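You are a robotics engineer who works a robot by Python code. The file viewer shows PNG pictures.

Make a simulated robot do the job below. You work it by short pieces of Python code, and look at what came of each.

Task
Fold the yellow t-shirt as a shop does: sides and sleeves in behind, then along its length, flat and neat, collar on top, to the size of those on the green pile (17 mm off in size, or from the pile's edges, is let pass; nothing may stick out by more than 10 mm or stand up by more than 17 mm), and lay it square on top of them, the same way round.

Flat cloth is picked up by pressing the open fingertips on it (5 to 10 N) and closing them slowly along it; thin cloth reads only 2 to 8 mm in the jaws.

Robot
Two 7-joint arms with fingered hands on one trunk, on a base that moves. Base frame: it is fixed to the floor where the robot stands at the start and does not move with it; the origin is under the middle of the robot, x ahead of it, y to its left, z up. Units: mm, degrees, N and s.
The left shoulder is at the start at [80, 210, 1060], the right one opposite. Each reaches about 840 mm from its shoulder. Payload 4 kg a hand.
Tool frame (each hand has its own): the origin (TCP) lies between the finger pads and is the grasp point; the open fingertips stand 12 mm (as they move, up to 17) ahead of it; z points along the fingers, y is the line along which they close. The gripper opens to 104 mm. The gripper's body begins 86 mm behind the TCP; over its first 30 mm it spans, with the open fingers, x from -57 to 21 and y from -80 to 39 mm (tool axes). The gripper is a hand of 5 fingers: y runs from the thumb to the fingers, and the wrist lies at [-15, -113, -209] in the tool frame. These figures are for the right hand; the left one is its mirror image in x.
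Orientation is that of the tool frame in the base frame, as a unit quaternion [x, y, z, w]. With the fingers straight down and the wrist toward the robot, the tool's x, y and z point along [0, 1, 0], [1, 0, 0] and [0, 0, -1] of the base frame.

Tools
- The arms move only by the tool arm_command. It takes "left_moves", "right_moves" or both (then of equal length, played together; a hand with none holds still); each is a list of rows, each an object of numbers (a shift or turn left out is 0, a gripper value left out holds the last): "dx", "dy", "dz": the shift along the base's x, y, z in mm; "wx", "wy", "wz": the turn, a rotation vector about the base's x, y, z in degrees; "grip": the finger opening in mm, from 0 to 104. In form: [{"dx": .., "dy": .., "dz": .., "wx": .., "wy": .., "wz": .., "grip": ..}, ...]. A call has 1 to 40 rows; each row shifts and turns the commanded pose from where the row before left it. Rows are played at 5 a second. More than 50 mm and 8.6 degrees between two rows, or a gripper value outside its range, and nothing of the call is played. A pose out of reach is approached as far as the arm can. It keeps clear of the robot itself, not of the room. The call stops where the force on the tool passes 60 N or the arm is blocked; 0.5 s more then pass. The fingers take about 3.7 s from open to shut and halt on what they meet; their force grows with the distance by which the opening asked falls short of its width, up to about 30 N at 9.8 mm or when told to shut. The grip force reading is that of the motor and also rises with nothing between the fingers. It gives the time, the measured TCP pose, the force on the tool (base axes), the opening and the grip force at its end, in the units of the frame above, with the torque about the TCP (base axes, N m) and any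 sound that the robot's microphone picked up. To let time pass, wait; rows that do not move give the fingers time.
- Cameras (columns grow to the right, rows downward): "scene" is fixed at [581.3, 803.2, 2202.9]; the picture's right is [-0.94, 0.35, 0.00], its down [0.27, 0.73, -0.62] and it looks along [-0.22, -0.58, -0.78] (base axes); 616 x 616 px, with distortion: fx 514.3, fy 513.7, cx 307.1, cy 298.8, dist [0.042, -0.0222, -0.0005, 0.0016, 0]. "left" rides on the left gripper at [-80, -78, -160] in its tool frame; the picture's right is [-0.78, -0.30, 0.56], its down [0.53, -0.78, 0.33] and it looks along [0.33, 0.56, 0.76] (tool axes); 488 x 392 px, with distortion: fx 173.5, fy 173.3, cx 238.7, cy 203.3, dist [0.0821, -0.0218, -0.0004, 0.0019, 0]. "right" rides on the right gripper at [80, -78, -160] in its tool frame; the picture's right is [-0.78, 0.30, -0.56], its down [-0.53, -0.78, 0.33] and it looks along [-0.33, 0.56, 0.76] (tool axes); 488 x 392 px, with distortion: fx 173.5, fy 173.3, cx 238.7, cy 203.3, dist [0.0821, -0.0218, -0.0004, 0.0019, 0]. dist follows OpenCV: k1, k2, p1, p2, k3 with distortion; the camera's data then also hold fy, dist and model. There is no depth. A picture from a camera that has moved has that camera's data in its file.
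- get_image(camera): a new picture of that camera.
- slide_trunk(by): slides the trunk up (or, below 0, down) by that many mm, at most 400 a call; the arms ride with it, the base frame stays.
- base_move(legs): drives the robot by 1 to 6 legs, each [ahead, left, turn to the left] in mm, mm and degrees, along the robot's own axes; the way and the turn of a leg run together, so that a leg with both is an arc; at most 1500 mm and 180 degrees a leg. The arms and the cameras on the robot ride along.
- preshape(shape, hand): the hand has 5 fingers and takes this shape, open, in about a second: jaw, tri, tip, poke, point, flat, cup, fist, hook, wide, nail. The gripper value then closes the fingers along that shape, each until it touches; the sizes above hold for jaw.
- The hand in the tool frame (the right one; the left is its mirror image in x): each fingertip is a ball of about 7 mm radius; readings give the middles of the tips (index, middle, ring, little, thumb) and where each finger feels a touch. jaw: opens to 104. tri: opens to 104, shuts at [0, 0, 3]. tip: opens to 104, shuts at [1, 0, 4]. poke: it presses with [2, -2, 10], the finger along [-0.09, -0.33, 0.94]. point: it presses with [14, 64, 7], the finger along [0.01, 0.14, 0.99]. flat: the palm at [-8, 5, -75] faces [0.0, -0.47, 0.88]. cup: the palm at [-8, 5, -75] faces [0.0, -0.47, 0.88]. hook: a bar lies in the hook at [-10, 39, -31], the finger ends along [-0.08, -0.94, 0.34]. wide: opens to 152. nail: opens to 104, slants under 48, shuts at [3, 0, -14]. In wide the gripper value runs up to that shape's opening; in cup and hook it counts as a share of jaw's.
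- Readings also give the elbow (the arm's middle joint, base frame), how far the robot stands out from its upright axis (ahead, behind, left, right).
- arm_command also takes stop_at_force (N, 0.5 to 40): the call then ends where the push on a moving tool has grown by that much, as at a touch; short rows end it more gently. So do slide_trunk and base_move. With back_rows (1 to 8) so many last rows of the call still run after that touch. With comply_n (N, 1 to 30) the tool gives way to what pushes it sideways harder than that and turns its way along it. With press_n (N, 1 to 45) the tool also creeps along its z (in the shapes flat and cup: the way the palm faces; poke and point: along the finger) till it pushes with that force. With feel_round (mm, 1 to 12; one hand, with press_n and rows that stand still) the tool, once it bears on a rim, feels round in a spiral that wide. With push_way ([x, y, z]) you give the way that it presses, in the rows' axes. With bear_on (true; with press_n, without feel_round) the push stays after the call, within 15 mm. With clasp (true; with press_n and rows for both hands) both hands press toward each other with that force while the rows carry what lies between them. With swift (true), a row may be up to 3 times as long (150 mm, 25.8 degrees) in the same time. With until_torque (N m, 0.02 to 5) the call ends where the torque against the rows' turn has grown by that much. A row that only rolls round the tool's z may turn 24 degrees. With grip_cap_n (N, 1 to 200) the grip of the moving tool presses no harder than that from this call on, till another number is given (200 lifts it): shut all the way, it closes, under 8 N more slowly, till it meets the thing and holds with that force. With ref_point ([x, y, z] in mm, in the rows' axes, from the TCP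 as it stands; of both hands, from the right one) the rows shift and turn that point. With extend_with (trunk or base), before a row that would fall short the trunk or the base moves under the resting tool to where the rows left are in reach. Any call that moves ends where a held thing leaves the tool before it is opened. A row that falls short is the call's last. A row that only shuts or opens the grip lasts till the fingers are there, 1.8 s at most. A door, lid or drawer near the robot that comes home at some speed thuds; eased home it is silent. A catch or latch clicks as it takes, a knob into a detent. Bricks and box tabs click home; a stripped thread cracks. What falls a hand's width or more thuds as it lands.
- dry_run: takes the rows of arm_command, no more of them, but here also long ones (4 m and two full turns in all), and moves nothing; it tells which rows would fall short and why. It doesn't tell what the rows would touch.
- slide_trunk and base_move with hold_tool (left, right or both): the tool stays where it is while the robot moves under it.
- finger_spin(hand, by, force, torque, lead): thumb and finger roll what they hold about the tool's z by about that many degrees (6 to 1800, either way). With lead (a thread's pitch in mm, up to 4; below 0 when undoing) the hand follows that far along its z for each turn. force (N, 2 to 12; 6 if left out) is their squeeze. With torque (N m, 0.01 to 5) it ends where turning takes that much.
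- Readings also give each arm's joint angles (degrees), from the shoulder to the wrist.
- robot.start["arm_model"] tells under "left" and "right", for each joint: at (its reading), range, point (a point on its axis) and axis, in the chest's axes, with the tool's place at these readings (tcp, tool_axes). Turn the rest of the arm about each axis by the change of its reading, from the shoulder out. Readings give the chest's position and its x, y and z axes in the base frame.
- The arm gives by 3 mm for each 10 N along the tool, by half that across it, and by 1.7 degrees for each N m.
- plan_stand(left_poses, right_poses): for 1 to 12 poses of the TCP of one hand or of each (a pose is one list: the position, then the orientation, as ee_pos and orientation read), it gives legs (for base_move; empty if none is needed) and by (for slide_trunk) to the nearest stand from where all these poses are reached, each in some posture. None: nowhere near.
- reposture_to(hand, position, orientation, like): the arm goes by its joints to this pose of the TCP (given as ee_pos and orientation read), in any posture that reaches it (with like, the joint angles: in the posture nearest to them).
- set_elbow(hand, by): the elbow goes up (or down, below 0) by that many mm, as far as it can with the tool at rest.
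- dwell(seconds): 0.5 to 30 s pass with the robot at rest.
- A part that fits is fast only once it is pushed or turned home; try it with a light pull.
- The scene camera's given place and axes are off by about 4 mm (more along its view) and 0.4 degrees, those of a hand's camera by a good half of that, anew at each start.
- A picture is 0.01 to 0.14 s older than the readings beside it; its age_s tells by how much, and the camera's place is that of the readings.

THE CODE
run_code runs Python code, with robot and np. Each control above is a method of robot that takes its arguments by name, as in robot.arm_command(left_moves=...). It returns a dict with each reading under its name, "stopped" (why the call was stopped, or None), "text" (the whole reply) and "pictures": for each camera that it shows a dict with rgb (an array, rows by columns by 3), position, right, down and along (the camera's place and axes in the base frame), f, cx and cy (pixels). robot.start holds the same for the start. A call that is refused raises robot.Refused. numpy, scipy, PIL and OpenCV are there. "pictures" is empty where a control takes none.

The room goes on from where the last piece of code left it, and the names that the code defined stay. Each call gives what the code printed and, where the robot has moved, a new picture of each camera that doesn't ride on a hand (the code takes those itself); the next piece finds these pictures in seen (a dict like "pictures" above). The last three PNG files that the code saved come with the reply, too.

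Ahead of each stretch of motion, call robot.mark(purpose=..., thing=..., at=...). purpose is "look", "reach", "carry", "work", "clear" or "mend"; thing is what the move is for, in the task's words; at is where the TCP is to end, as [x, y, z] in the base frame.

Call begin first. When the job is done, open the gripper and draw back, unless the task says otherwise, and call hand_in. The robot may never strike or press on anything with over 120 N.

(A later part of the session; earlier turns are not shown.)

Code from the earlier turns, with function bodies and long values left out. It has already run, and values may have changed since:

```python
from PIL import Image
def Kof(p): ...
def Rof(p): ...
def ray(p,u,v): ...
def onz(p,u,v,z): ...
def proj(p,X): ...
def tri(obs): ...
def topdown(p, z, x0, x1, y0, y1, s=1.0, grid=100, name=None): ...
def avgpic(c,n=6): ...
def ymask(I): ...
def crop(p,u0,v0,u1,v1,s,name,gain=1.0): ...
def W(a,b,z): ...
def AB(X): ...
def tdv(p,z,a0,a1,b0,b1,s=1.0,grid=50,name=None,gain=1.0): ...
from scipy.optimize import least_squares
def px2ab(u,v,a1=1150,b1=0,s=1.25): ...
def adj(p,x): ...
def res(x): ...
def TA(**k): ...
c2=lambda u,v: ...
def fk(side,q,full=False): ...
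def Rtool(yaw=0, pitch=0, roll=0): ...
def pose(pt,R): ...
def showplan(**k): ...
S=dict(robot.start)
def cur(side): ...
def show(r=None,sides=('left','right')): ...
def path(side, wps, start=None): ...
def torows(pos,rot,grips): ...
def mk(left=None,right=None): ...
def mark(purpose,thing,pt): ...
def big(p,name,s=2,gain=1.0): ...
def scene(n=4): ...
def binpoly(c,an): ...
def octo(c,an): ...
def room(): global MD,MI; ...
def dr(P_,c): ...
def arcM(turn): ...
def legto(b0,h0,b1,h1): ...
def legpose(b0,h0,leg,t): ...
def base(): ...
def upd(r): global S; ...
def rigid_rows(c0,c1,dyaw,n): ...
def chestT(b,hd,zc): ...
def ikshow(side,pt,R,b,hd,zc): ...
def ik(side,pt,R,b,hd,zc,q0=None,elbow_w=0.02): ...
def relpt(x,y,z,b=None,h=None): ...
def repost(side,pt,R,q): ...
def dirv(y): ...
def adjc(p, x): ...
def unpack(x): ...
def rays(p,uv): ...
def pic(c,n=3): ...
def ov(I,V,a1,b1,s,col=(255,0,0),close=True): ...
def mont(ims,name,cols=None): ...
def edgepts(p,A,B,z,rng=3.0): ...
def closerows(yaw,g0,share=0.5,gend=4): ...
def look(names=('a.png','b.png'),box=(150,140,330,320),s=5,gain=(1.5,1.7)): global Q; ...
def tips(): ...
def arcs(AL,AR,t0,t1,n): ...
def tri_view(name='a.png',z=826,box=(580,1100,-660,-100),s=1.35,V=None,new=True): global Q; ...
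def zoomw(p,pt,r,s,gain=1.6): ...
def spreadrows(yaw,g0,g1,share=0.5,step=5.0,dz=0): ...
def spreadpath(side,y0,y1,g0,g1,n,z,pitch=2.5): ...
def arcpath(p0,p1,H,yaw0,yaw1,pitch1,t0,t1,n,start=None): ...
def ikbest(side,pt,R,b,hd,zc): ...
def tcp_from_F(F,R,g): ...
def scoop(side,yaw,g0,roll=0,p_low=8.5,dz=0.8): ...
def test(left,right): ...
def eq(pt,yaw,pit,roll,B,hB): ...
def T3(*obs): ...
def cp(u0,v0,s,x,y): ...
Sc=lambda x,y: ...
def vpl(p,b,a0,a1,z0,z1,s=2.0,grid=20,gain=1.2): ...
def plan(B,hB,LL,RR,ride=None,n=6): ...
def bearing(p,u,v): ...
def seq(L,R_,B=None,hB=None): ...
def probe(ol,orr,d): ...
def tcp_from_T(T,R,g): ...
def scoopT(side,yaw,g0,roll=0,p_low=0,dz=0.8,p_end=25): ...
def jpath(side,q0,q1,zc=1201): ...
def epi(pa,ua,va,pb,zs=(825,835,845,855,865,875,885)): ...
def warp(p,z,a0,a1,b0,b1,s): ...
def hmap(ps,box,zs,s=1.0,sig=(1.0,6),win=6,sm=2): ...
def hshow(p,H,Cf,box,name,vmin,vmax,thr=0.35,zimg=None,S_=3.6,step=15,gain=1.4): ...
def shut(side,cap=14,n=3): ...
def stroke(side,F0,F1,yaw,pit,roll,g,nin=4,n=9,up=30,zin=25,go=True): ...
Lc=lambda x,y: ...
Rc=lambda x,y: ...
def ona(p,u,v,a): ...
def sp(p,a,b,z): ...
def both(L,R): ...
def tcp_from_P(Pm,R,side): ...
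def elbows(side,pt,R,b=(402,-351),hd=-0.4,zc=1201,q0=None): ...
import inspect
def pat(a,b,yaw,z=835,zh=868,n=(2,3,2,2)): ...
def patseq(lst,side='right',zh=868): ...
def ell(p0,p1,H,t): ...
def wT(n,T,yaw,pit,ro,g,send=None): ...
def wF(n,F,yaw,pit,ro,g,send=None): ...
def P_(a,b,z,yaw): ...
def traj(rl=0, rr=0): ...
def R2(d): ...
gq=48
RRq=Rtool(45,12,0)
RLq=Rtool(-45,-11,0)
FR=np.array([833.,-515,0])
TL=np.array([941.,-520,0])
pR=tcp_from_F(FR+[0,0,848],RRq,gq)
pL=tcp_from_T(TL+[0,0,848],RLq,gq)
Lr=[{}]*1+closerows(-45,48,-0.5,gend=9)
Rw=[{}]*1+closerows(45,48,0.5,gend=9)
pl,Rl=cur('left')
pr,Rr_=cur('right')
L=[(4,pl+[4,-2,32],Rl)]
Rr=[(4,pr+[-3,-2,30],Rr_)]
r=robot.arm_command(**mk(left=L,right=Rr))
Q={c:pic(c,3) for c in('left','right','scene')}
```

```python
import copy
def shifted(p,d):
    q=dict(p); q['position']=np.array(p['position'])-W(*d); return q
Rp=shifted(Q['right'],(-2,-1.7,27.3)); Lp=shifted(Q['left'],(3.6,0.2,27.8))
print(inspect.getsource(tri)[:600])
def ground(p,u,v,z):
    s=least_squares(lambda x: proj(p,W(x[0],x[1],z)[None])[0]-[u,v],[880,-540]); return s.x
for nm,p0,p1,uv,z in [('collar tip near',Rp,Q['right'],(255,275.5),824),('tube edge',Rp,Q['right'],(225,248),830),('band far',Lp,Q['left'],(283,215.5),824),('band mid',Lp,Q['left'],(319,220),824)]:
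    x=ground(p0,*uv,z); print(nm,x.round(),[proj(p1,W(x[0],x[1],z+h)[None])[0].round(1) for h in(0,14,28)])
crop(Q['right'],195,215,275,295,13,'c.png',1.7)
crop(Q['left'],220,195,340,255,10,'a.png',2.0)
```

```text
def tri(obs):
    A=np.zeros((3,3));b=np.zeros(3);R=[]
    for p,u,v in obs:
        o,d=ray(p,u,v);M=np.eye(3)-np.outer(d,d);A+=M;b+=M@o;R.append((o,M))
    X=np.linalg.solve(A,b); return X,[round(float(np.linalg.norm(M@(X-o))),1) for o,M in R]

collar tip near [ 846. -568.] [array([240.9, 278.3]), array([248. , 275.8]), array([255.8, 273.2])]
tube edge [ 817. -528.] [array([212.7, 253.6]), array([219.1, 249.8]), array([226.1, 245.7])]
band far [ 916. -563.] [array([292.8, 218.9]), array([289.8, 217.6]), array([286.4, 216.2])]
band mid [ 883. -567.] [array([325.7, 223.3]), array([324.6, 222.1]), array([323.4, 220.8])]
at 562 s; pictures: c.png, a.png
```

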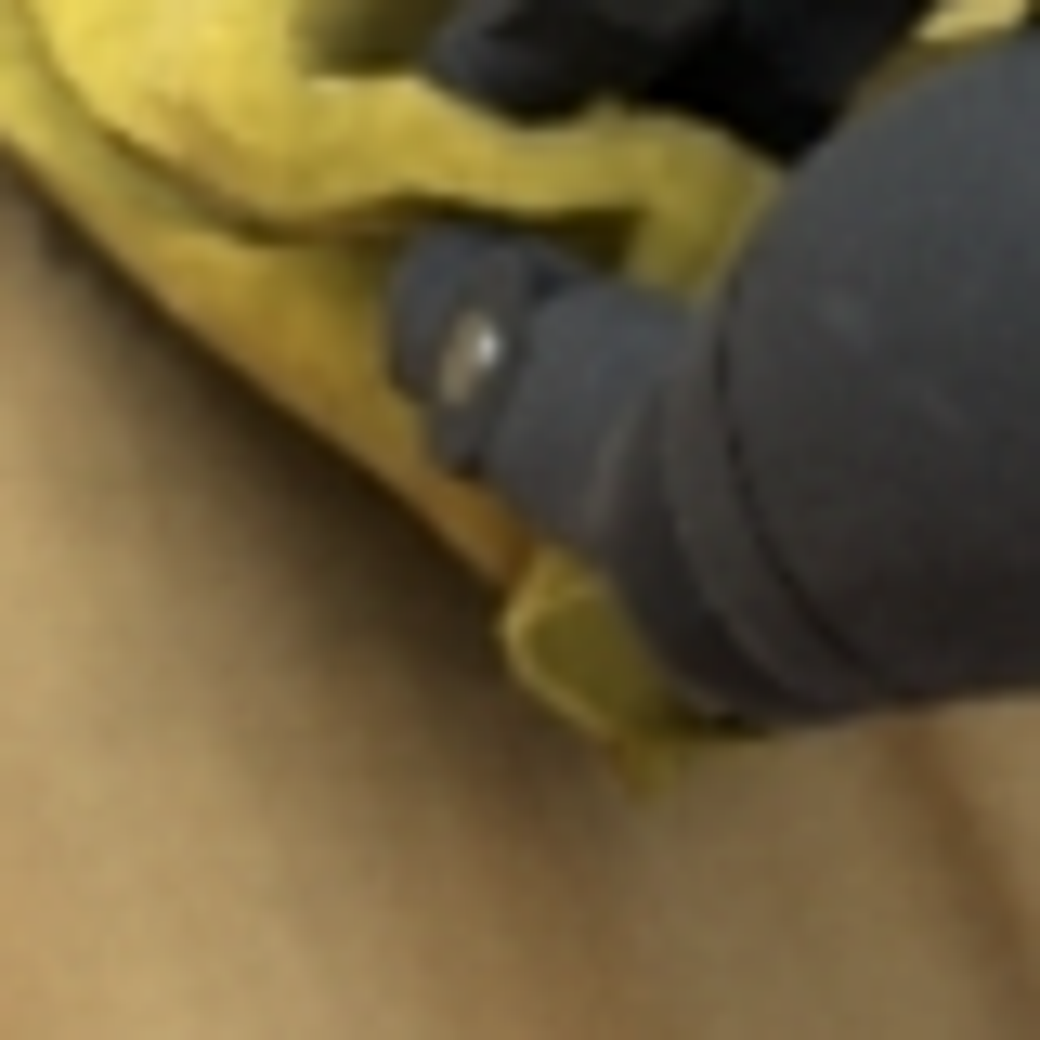

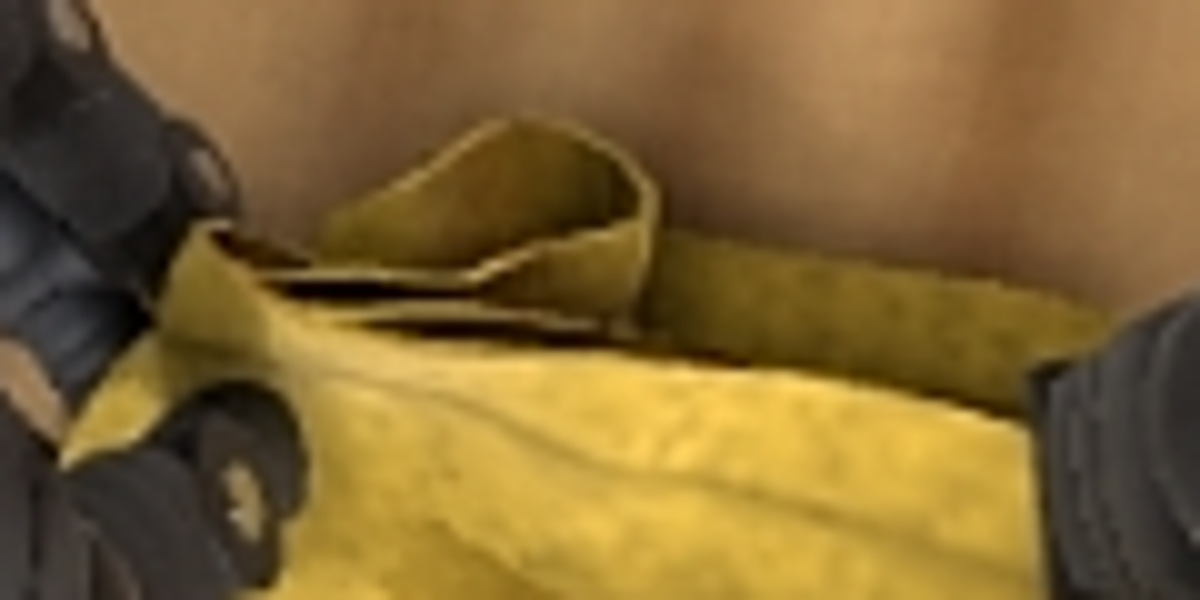

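```python
L=[(6,(955,-528,892),Rtool(-70,-22,0))]; Rr=[(6,(821,-523,894),Rtool(80,28,0))]
test(L,Rr)
r=robot.arm_command(**mk(left=L,right=Rr)); show(r); tips()
Q={c:pic(c,3) for c in('left','right','scene')}
crop(Q['right'],170,190,330,350,7,'c.png',2.0)
crop(Q['left'],150,170,380,340,5,'a.png',1.6)
```

```text
left_moves 6 max step 6.2 4.5
right_moves 6 max step 6.1 6.4
every row is in reach

left_moves 6 max step 6.2 4.5
right_moves 6 max step 6.1 6.4
stopped: None t 564.1
left tcp [ 954.8 -528.4  891.8] z_ax [-0.14  0.35 -0.93] y_ax [ 0.32 -0.87 -0.37] F [ 0.   0.1 -3.1] open 9.4 gf 14.4 elbow [ 890. -228. 1245.] q [64.5, 96.7, -111.6, 100.0, 92.8, -52.6, 2.4]
right tcp [ 820.3 -522.8  894.2] z_ax [ 0.07  0.47 -0.88] y_ax [0.15 0.87 0.48] F [-1.3 -2.8 -0.4] open 5.4 gf 14.1 elbow [ 572. -904. 1099.] q [2.6, 69.2, -100.0, 71.9, -37.1, 43.2, 93.8]
base [ 436. -491.] -38.1 chest z 1202.4
left [[-4.3, 11.9, 4.4], [11.1, 11.3, 3.1], [27.3, 6.9, 0.6], [42.4, 8.2, -12.4], [-0.7, -3.5, -0.1]] None
right [[5.9, 10.2, 3.1], [-11.8, 9.6, 4.0], [-27.5, 4.3, -0.3], [-43.0, 6.1, -11.7], [0.4, -5.3, 1.7]] None
at 564 s; pictures: scene, c.png, a.png
```

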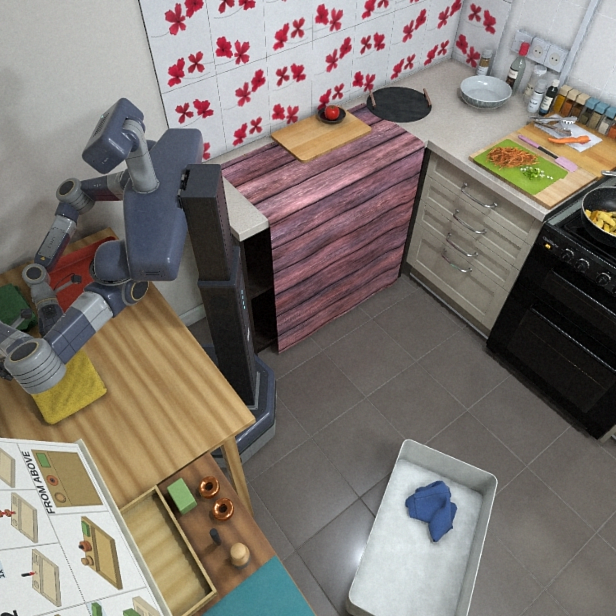

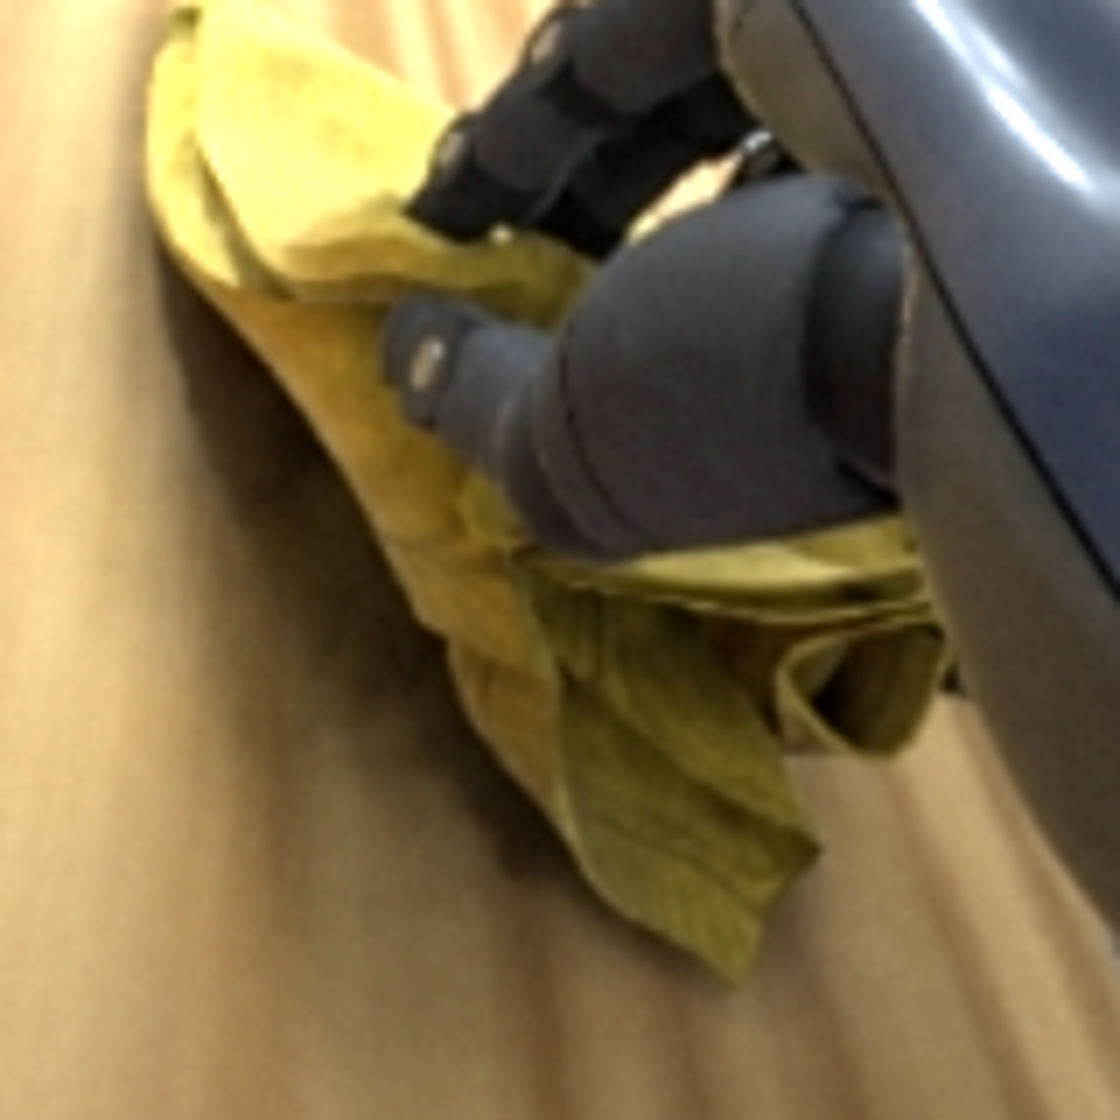

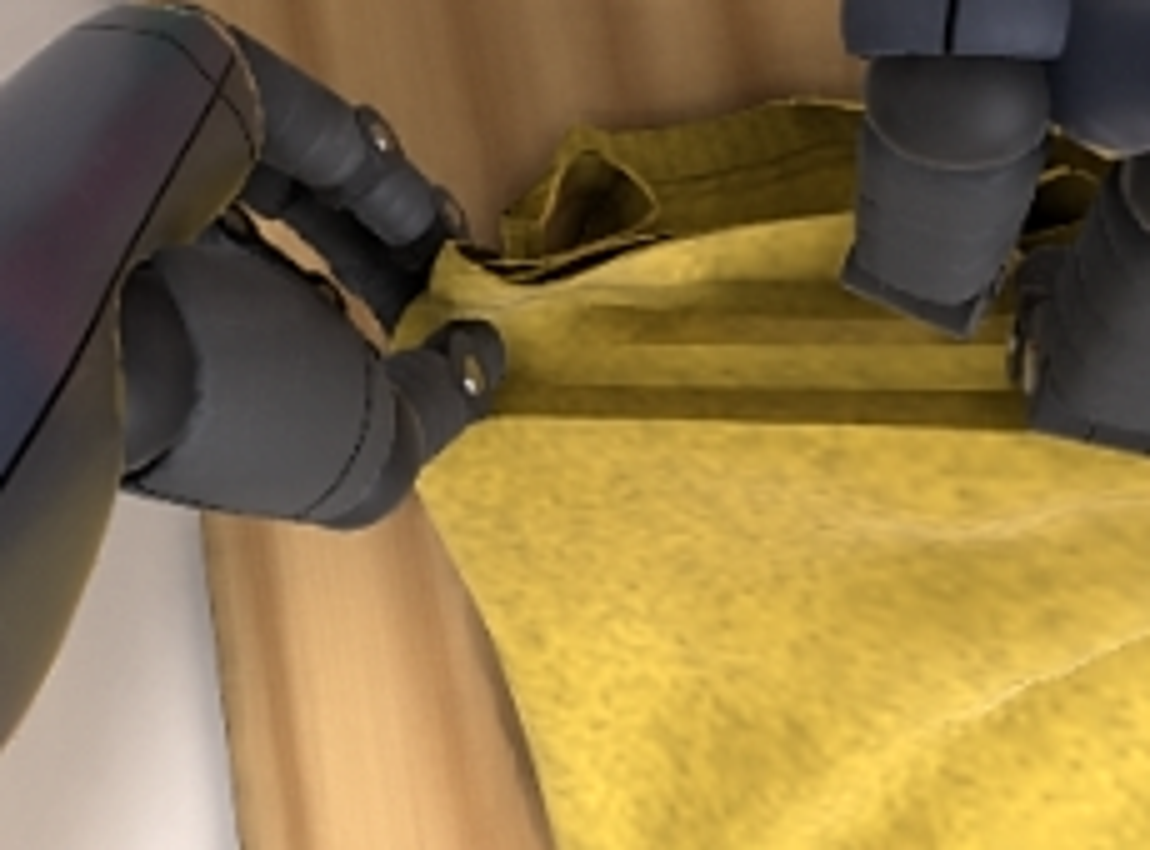

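```python
L_,R_=Q['left'],Q['right']
cl=lambda x,y:(L_,*cp(150,170,5,x,y)); cr=lambda x,y:(R_,*cp(170,190,7,x,y))
print('far tip',T3(cl(580,122),cr(735,988)),'far shoulder',T3(cl(503,215),cr(822,852)))
# collar edge: match along right-image polyline
polyR=np.array([(735,988),(680,948),(610,900),(578,850),(560,790),(558,700),(545,620),(515,560)],float)
dense=np.vstack([np.linspace(polyR[i],polyR[i+1],30) for i in range(len(polyR)-1)])
for xy in [(615,133),(660,127),(720,113),(770,103),(820,101),(860,104)]:
    res=[T3(cl(*xy),cr(*d)) for d in dense]; k=int(np.argmin([sum(x[1]) for x in res])); print(xy,res[k],dense[k].round())
```

```text
far tip (array([ 936., -576.,  829.]), [2.0, 2.0]) far shoulder (array([ 960., -555.,  840.]), [1.8, 1.8])
(615, 133) (array([ 928., -573.,  830.]), [0.1, 0.1]) [710. 970.]
(660, 127) (array([ 916., -571.,  833.]), [0.1, 0.1]) [673. 943.]
(720, 113) (array([ 900., -571.,  839.]), [0.0, 0.0]) [629. 913.]
(770, 103) (array([ 888., -570.,  845.]), [0.0, 0.0]) [599. 883.]
(820, 101) (array([ 877., -567.,  851.]), [0.0, 0.0]) [574. 838.]
(860, 104) (array([ 870., -564.,  857.]), [0.0, 0.0]) [561. 792.]
at 564 s; pictures: none, as the robot has not moved
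```

```python
L=[wT(4,(943,-522,853),-60,-24,0,8),wT(4,(943,-522,856),-58,-22,0,30,30),wT(4,(966,-556,854),-62,-14,0,30),wT(5,(945,-575,915),-80,-25,-6,30)]
Rr=[(12,None,None),(5,(820,-523,900),Rtool(88,26,-13))]
print(AB(Rtool(88,26,-13)[:,2]).round(2),AB(Rtool(-80,-25,-6)[:,2]).round(2))
test(L,Rr)
mark('mend','yellow t-shirt (far corner: lower half was missed)',(905,-560,850))
r=robot.arm_command(**mk(left=L,right=Rr)); show(r)
r=robot.preshape(shape='tri',hand='left'); show(r,('left',)); tips()
Q={c:pic(c,3) for c in('left','right','scene')}
crop(Q['right'],170,190,330,350,7,'c.png',2.0)
crop(Q['left'],150,170,400,392,5,'a.png',1.6)
```

```text
[ 0.22  0.43 -0.88] [-0.17  0.4  -0.9 ]
left_moves 17 max step 20.2 4.5
right_moves 17 max step 1.6 3.1
every row is in reach

left_moves 17 max step 20.2 4.5
right_moves 17 max step 1.6 3.1
stopped: None t 568.6
left tcp [ 948.6 -596.1  908.1] z_ax [-0.17  0.4  -0.9 ] y_ax [ 0.11 -0.9  -0.42] F [ 0.6 -0.7 -1.8] open 31.0 gf 0.2 elbow [ 920. -293. 1231.] q [50.5, 94.3, -106.6, 87.2, 103.3, -62.6, -9.2]
right tcp [ 821.  -523.6  900.7] z_ax [ 0.23  0.43 -0.87] y_ax [-0.07  0.9   0.43] F [-0.9 -3.1  0.8] open 5.4 gf 13.9 elbow [ 571. -908. 1104.] q [3.3, 70.1, -99.0, 75.2, -41.9, 42.9, 83.8]
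base [ 436. -491.] -38.1 chest z 1202.5
stopped: None t 569.5
left tcp [ 948.4 -596.1  908.1] z_ax [-0.17  0.4  -0.9 ] y_ax [ 0.11 -0.9  -0.42] F [ 0.2 -0.6 -1.5] open 97.6 gf 0.1 elbow [ 920. -293. 1231.] q [50.5, 94.3, -106.6, 87.3, 103.3, -62.6, -9.1]
base [ 436. -491.] -38.1 chest z 1202.5
left [[-9.0, 57.8, 3.0], [8.4, 59.0, 4.2], [24.8, -7.9, -53.0], [36.1, -9.1, -58.8], [-0.2, -58.6, 2.1]] None
right [[5.9, 10.2, 3.1], [-11.8, 9.6, 4.0], [-27.5, 4.3, -0.3], [-43.0, 6.1, -11.7], [0.4, -5.3, 1.7]] None
at 570 s; pictures: scene, c.png, a.png
```

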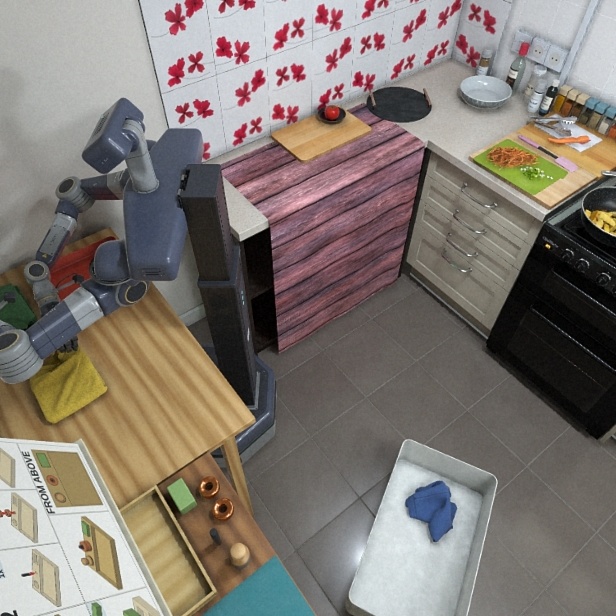

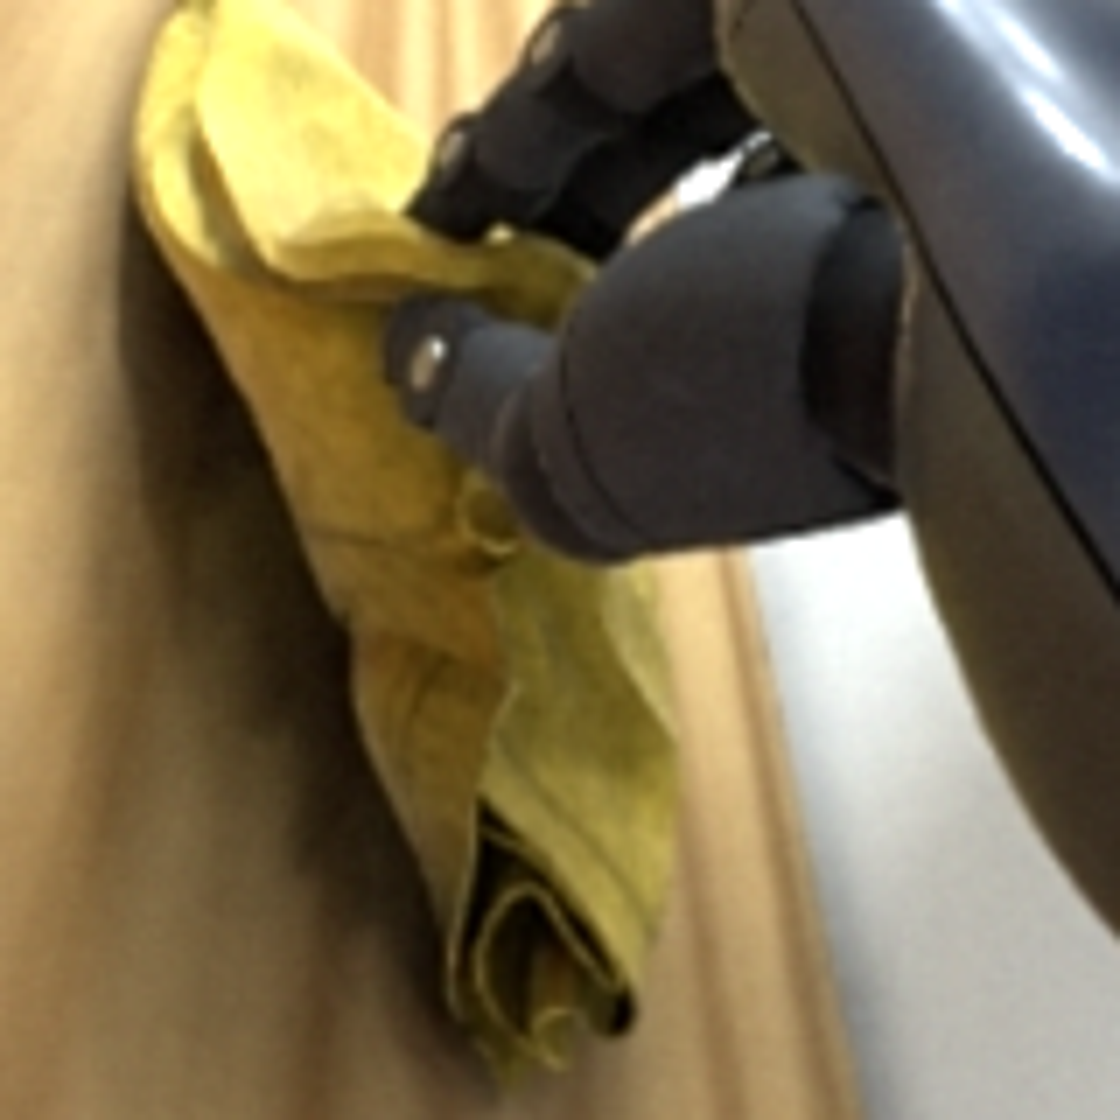

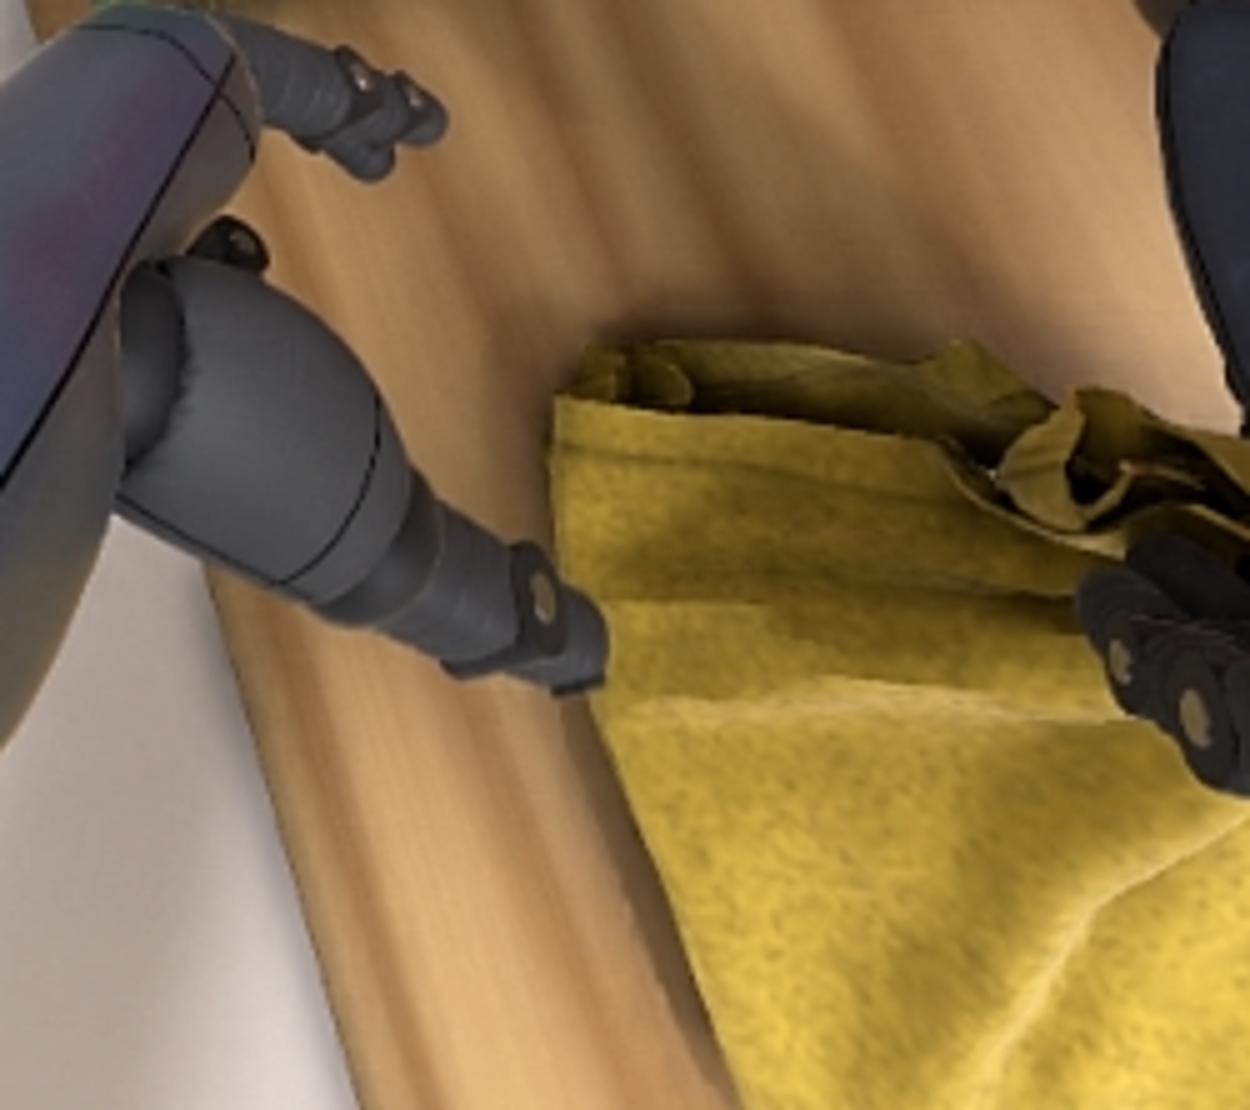

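```python
L_,R_=Q['left'],Q['right']
cl=lambda x,y:(L_,*cp(150,170,5,x,y)); cr=lambda x,y:(R_,*cp(170,190,7,x,y))
print('far tip',T3(cl(592,346),cr(505,1085)),'hem far corner',T3(cl(556,396),cr(630,1000)),'near tip',T3(cl(965,342),cr(500,610)))
def match(polyR,ptsL):
    polyR=np.array(polyR,float); dense=np.vstack([np.linspace(polyR[i],polyR[i+1],30) for i in range(len(polyR)-1)])
    for xy in ptsL:
        res=[T3(cl(*xy),cr(*d)) for d in dense]; k=int(np.argmin([sum(x[1]) for x in res])); print(xy,res[k],dense[k].round())
print('collar'); match([(505,1085),(470,1030),(452,995),(460,920),(478,800),(492,720),(500,640),(500,560)],[(640,344),(680,341),(740,340),(800,345),(860,355),(910,365)])
print('hem'); match([(630,1000),(580,925),(530,850),(480,795),(490,730),(510,680),(500,600)],[(600,400),(700,412),(800,422),(930,438)])
ims=[tdv(L_,835,790,1000,-620,-440,4,grid=20,gain=1.6),tdv(Q['scene'],840,760,1020,-620,-320,2.4,grid=20,gain=1.2)]
mont(ims,'t.png',2)
```

```text
far tip (array([ 939., -575.,  824.]), [3.1, 3.1]) hem far corner (array([ 949., -566.,  847.]), [5.0, 5.0]) near tip (array([ 854., -555.,  888.]), [7.7, 7.7])
collar
(640, 344) (array([ 925., -575.,  833.]), [0.1, 0.1]) [ 499. 1076.]
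(680, 341) (array([ 914., -573.,  835.]), [0.1, 0.1]) [ 472. 1034.]
(740, 340) (array([ 899., -569.,  844.]), [0.0, 0.0]) [455. 964.]
(800, 345) (array([ 886., -565.,  856.]), [0.1, 0.1]) [465. 887.]
(860, 355) (array([ 875., -561.,  867.]), [0.1, 0.1]) [476. 812.]
(910, 365) (array([ 867., -558.,  875.]), [0.1, 0.1]) [486. 756.]
hem
(600, 400) (array([ 938., -566.,  853.]), [1.0, 1.0]) [ 630. 1000.]
(700, 412) (array([ 915., -557.,  855.]), [0.0, 0.0]) [561. 897.]
(800, 422) (array([ 893., -548.,  853.]), [0.0, 0.0]) [480. 793.]
(930, 438) (array([ 870., -543.,  877.]), [0.0, 0.0]) [508. 663.]
at 570 s; pictures: t.png
```

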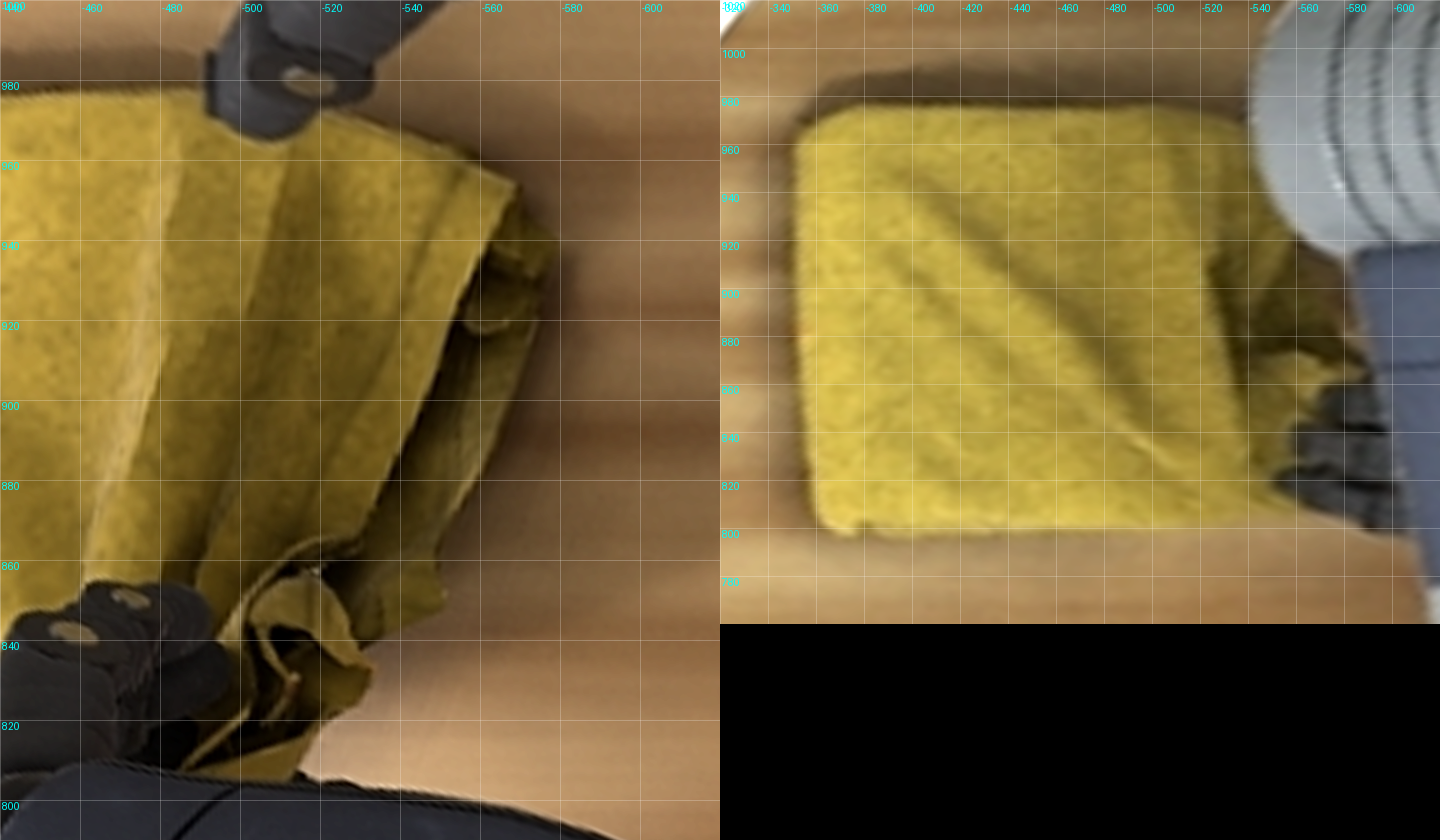

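```python
L=[wF(6,(902,-598,848),-88,-32,0,84,80),wF(2,(896,-588,831.5),-88,-32,0,80),wF(4,(897,-558,831),-88,-32,0,80),wF(4,(917,-548,831.5),-88,-32,0,80)]
test(L,None)
mark('mend','yellow t-shirt (fingers under the collar)',L[-1][1])
r=robot.arm_command(**mk(left=L)); show(r); tips()
Q={c:pic(c,3) for c in('left','right','scene')}
crop(Q['right'],170,230,300,370,8,'c.png',2.0)
crop(Q['left'],170,160,370,320,6,'a.png',1.7)
```

```text
left_moves 16 max step 13.8 2.0
every row is in reach

left_moves 16 max step 13.8 2.0
stopped: None t 573.3
left tcp [ 916.1 -509.9  858.9] z_ax [-0.01  0.53 -0.85] y_ax [ 0.03 -0.85 -0.53] F [-0.5 -0.3 -0.4] open 78.5 gf 0.1 elbow [ 905. -258. 1240.] q [58.0, 95.8, -117.6, 102.2, 90.5, -56.6, -7.4]
right tcp [ 820.6 -523.1  900.1] z_ax [ 0.23  0.43 -0.87] y_ax [-0.07  0.9   0.43] F [-1.2 -3.2  0.9] open 5.4 gf 14.5 elbow [ 571. -908. 1102.] q [3.4, 70.4, -99.0, 75.4, -41.9, 42.8, 84.1]
base [ 436. -491.] -38.1 chest z 1200.1
left [[-9.4, 46.8, 4.4], [8.6, 46.7, 3.6], [24.2, -7.0, -55.2], [36.4, -7.9, -61.4], [-0.6, -47.2, 2.4]] None
right [[5.9, 10.2, 3.1], [-11.8, 9.6, 4.0], [-27.5, 4.3, -0.3], [-43.0, 6.1, -11.7], [0.4, -5.3, 1.7]] None
at 573 s; pictures: scene, c.png, a.png
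```

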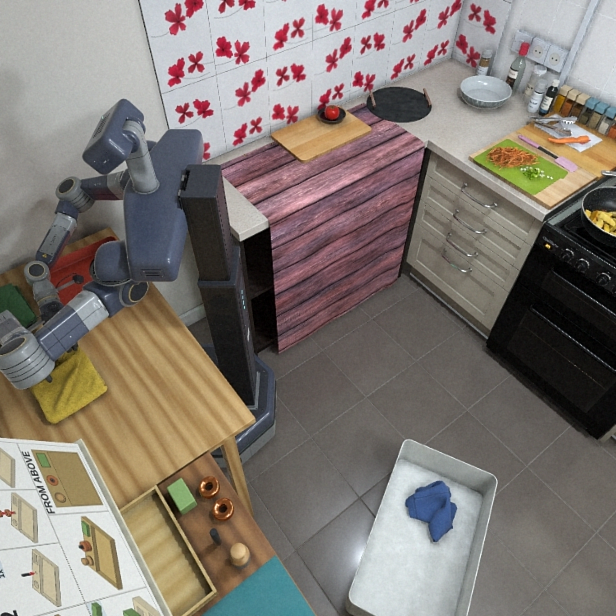

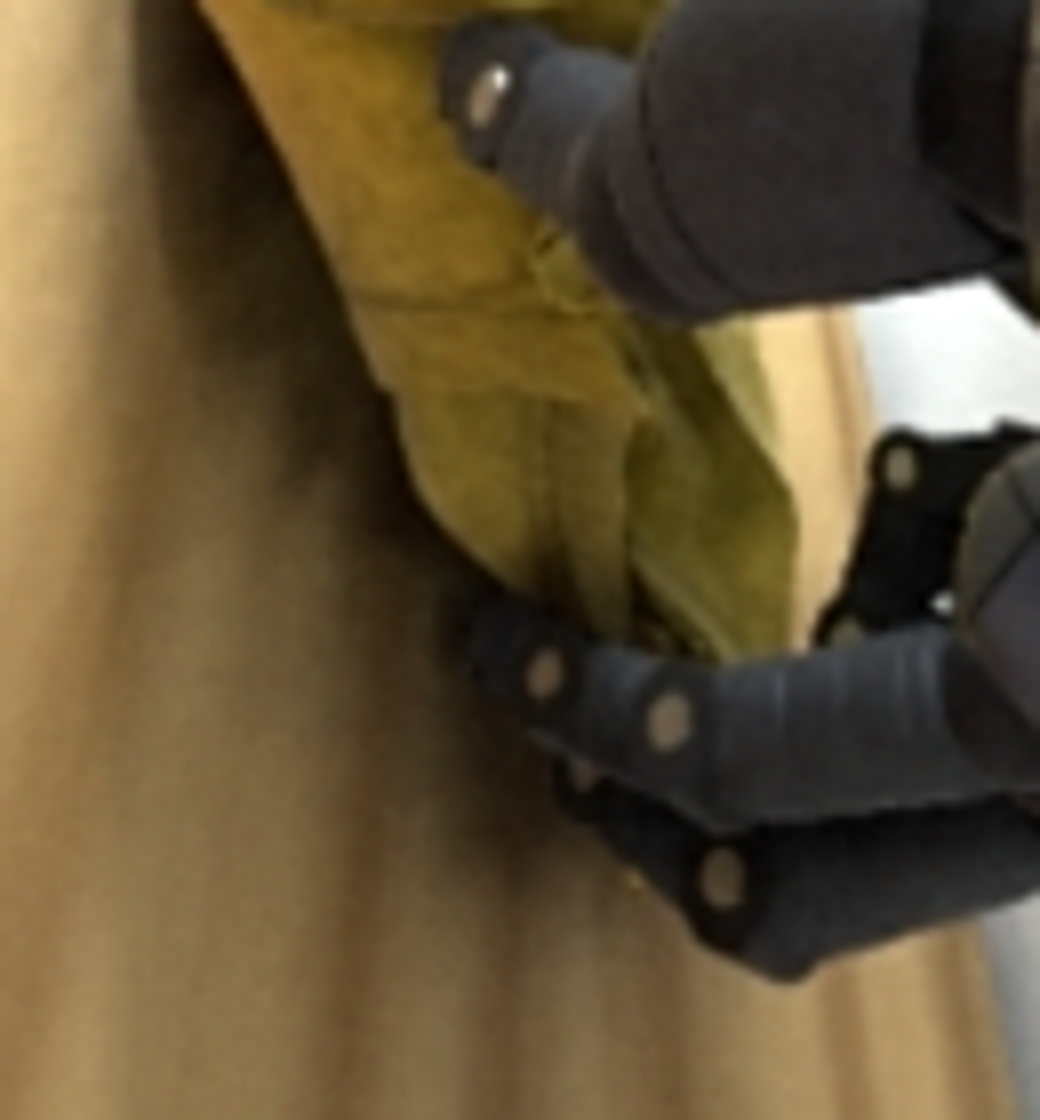

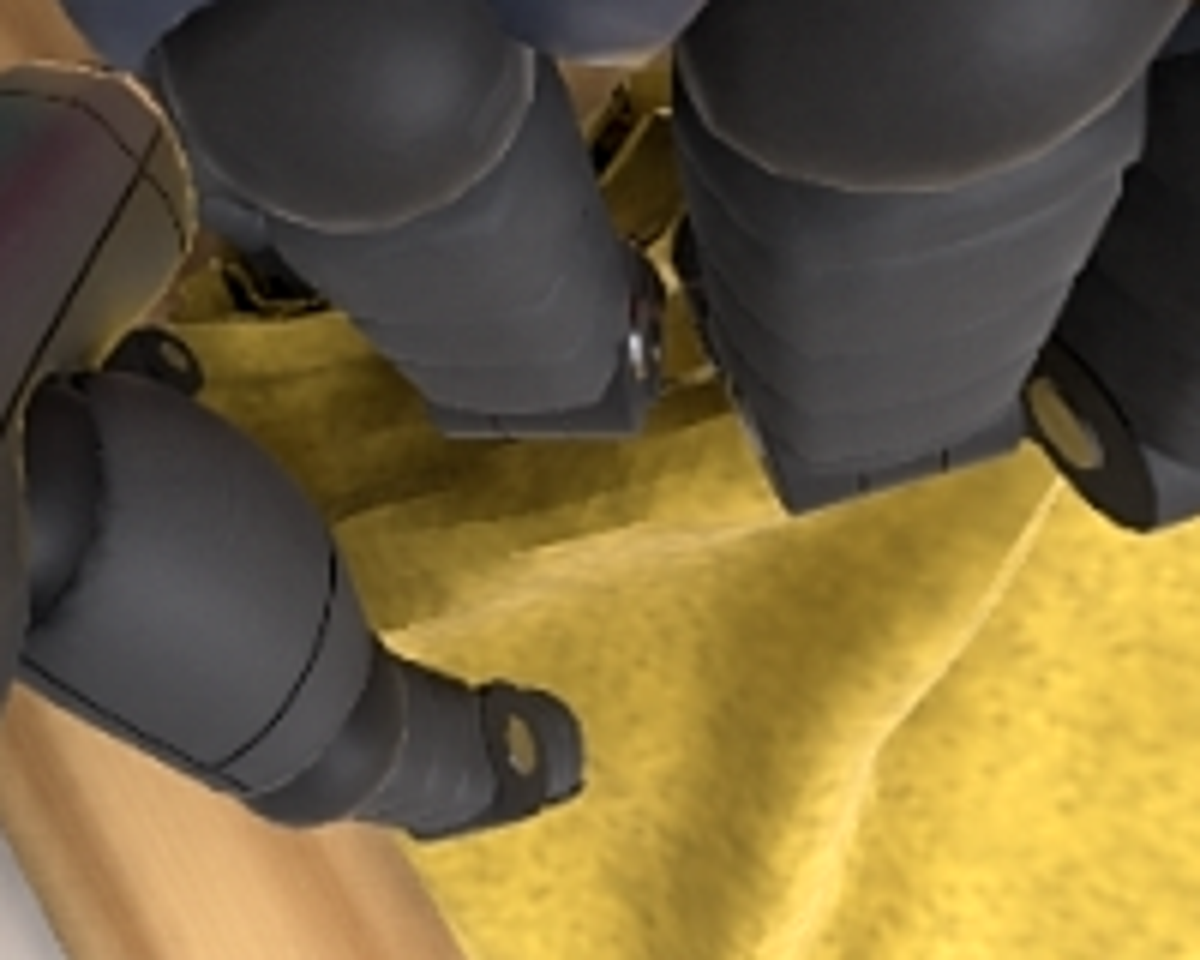

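```python
L=[];gs=list(np.linspace(73,12,12))
for i,g in enumerate(gs):
    u=min(1,(i+1)/5); L.append(wF(1,(917+2*u,-548+2*u,831.5+7*u),-88,-32-7*u,0,g,float(round(g-1))))
L+=[wF(1,(919,-546,839),-88,-39,0,9,0)]+[wF(1,(919,-546,839),-88,-39,0,8)]*4
mark('work','yellow t-shirt (pinch collar and hem)',L[-1][1])
r=robot.arm_command(**mk(left=L),grip_cap_n=14); show(r,('left',))
if S['left_finger_force']<8: shut('left')
tips()
Q={c:pic(c,3) for c in('left','right','scene')}
crop(Q['right'],170,230,300,370,8,'c.png',2.0)
crop(Q['left'],170,160,370,320,6,'a.png',1.7)
```

```text
left_moves 17 max step 3.8 1.6
stopped: None t 577.3
left tcp [ 918.3 -539.7  849.1] z_ax [-0.03  0.63 -0.78] y_ax [ 0.03 -0.78 -0.63] F [-0.5  0.1 -2.2] open 0.0 gf 13.9 elbow [ 926. -319. 1231.] q [45.7, 93.5, -119.0, 93.3, 91.9, -62.8, -3.2]
base [ 436. -491.] -38.1 chest z 1203.1
left [[-10.1, 3.9, 4.8], [11.0, 5.1, 4.3], [25.4, -7.2, -59.8], [36.1, -7.8, -66.0], [-0.4, -9.8, 4.1]] None
right [[5.9, 10.2, 3.1], [-11.8, 9.6, 4.0], [-27.5, 4.3, -0.3], [-43.0, 6.1, -11.7], [0.4, -5.3, 1.7]] None
at 577 s; pictures: scene, c.png, a.png
```

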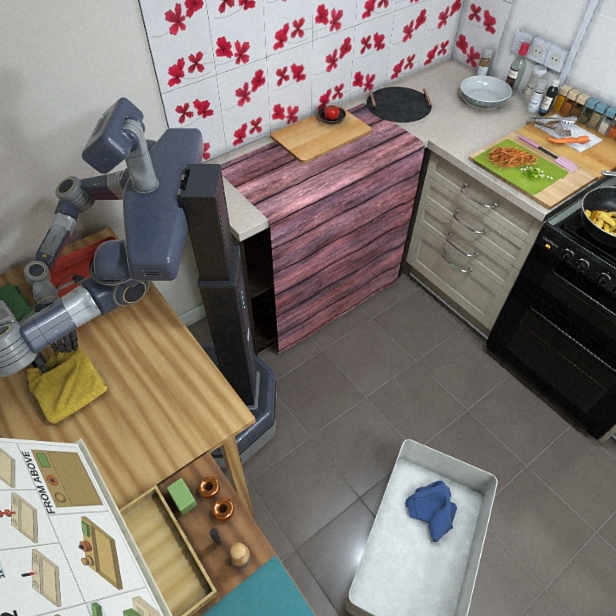

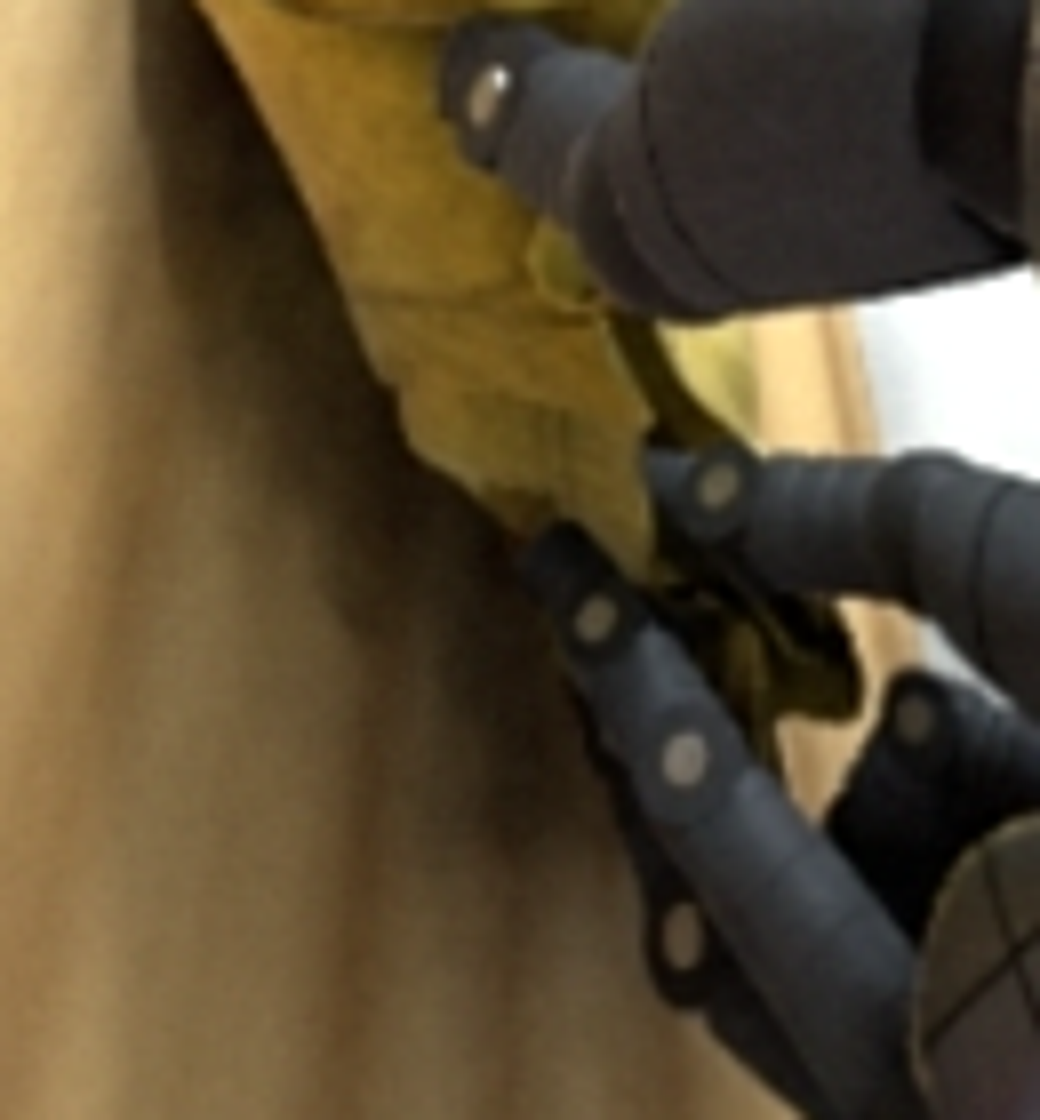

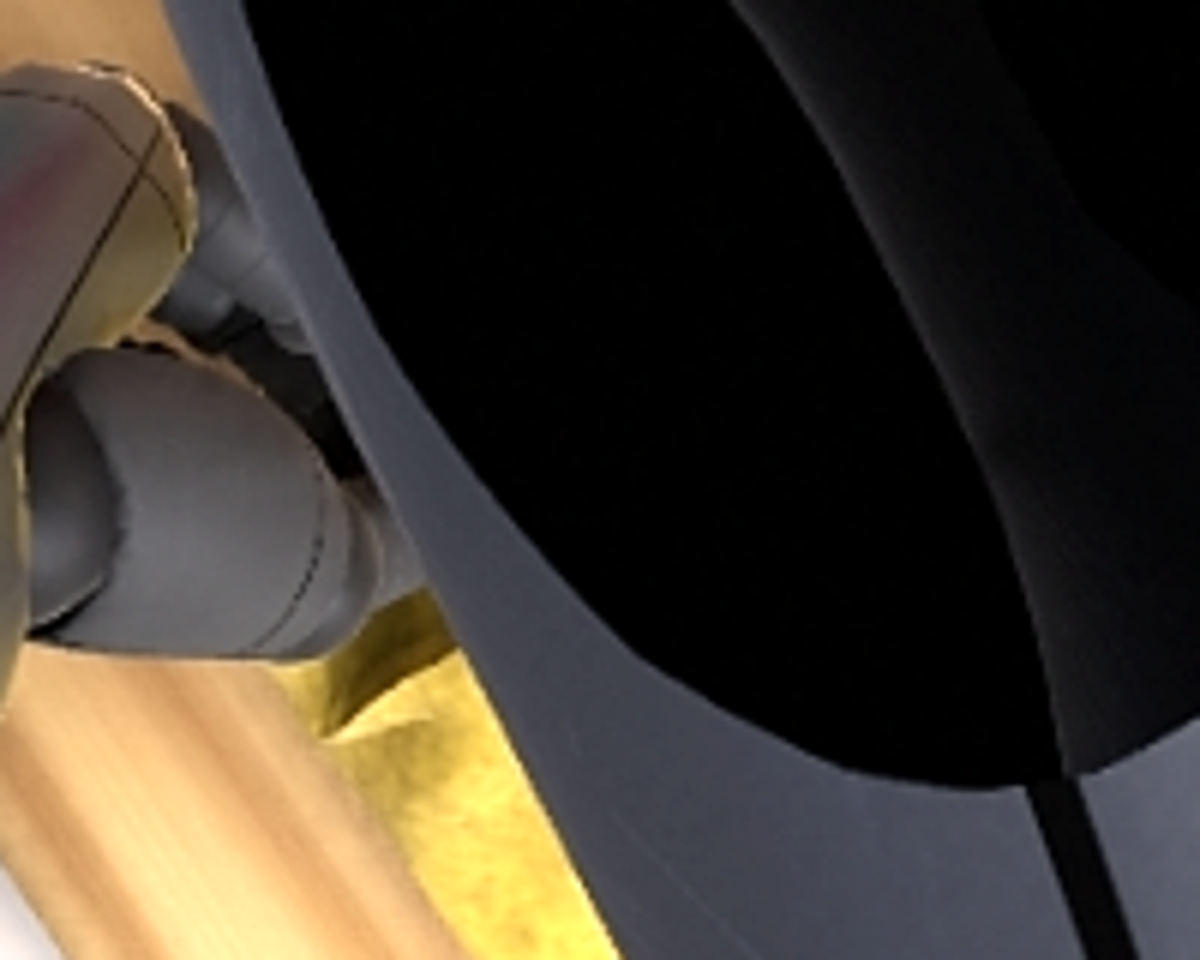

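```python
L=[(3,(922,-536,872),Rtool(-88,-28,0)),(4,(929,-532,915),Rtool(-88,-18,0))]
Rr=[(3,(820,-523,902),Rtool(88,26,-11)),(4,(820,-524,918),Rtool(89,21,-8))]
test(L,Rr)
mark('carry','yellow t-shirt (lift the open end)',(929,-532,915))
r=robot.arm_command(**mk(left=L,right=Rr)); show(r); tips()
Q={c:pic(c,3) for c in('left','right','scene')}
crop(Q['right'],150,170,340,370,6,'c.png',2.0)
crop(Q['left'],130,150,400,392,4,'a.png',1.5)
```

```text
left_moves 7 max step 12.3 3.7
right_moves 7 max step 5.7 1.4
every row is in reach

left_moves 7 max step 12.3 3.7
right_moves 7 max step 5.7 1.4
stopped: None t 579.8
left tcp [ 929.  -531.6  914.9] z_ax [-0.01  0.32 -0.95] y_ax [ 0.03 -0.95 -0.32] F [-1.7  0.5 -4.6] open 0.0 gf 14.4 elbow [ 879. -211. 1247.] q [68.2, 97.6, -107.2, 105.5, 98.2, -53.4, -16.8]
right tcp [ 819.  -524.6  918.2] z_ax [ 0.14  0.36 -0.92] y_ax [-0.03  0.93  0.36] F [-0.8 -1.9  0.6] open 5.0 gf 14.2 elbow [ 590. -904. 1141.] q [0.2, 77.7, -100.9, 75.0, -41.0, 44.8, 93.7]
base [ 436. -491.] -38.1 chest z 1201.6
left [[-10.1, 3.9, 4.8], [11.0, 5.1, 4.3], [25.4, -4.6, -65.3], [36.7, -5.4, -69.6], [-0.4, -9.8, 4.1]] None
right [[5.9, 10.2, 3.1], [-11.8, 9.6, 4.0], [-27.5, 4.3, -0.3], [-43.0, 6.1, -11.7], [0.4, -5.3, 1.7]] None
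at 580 s; pictures: scene, c.png, a.png
```

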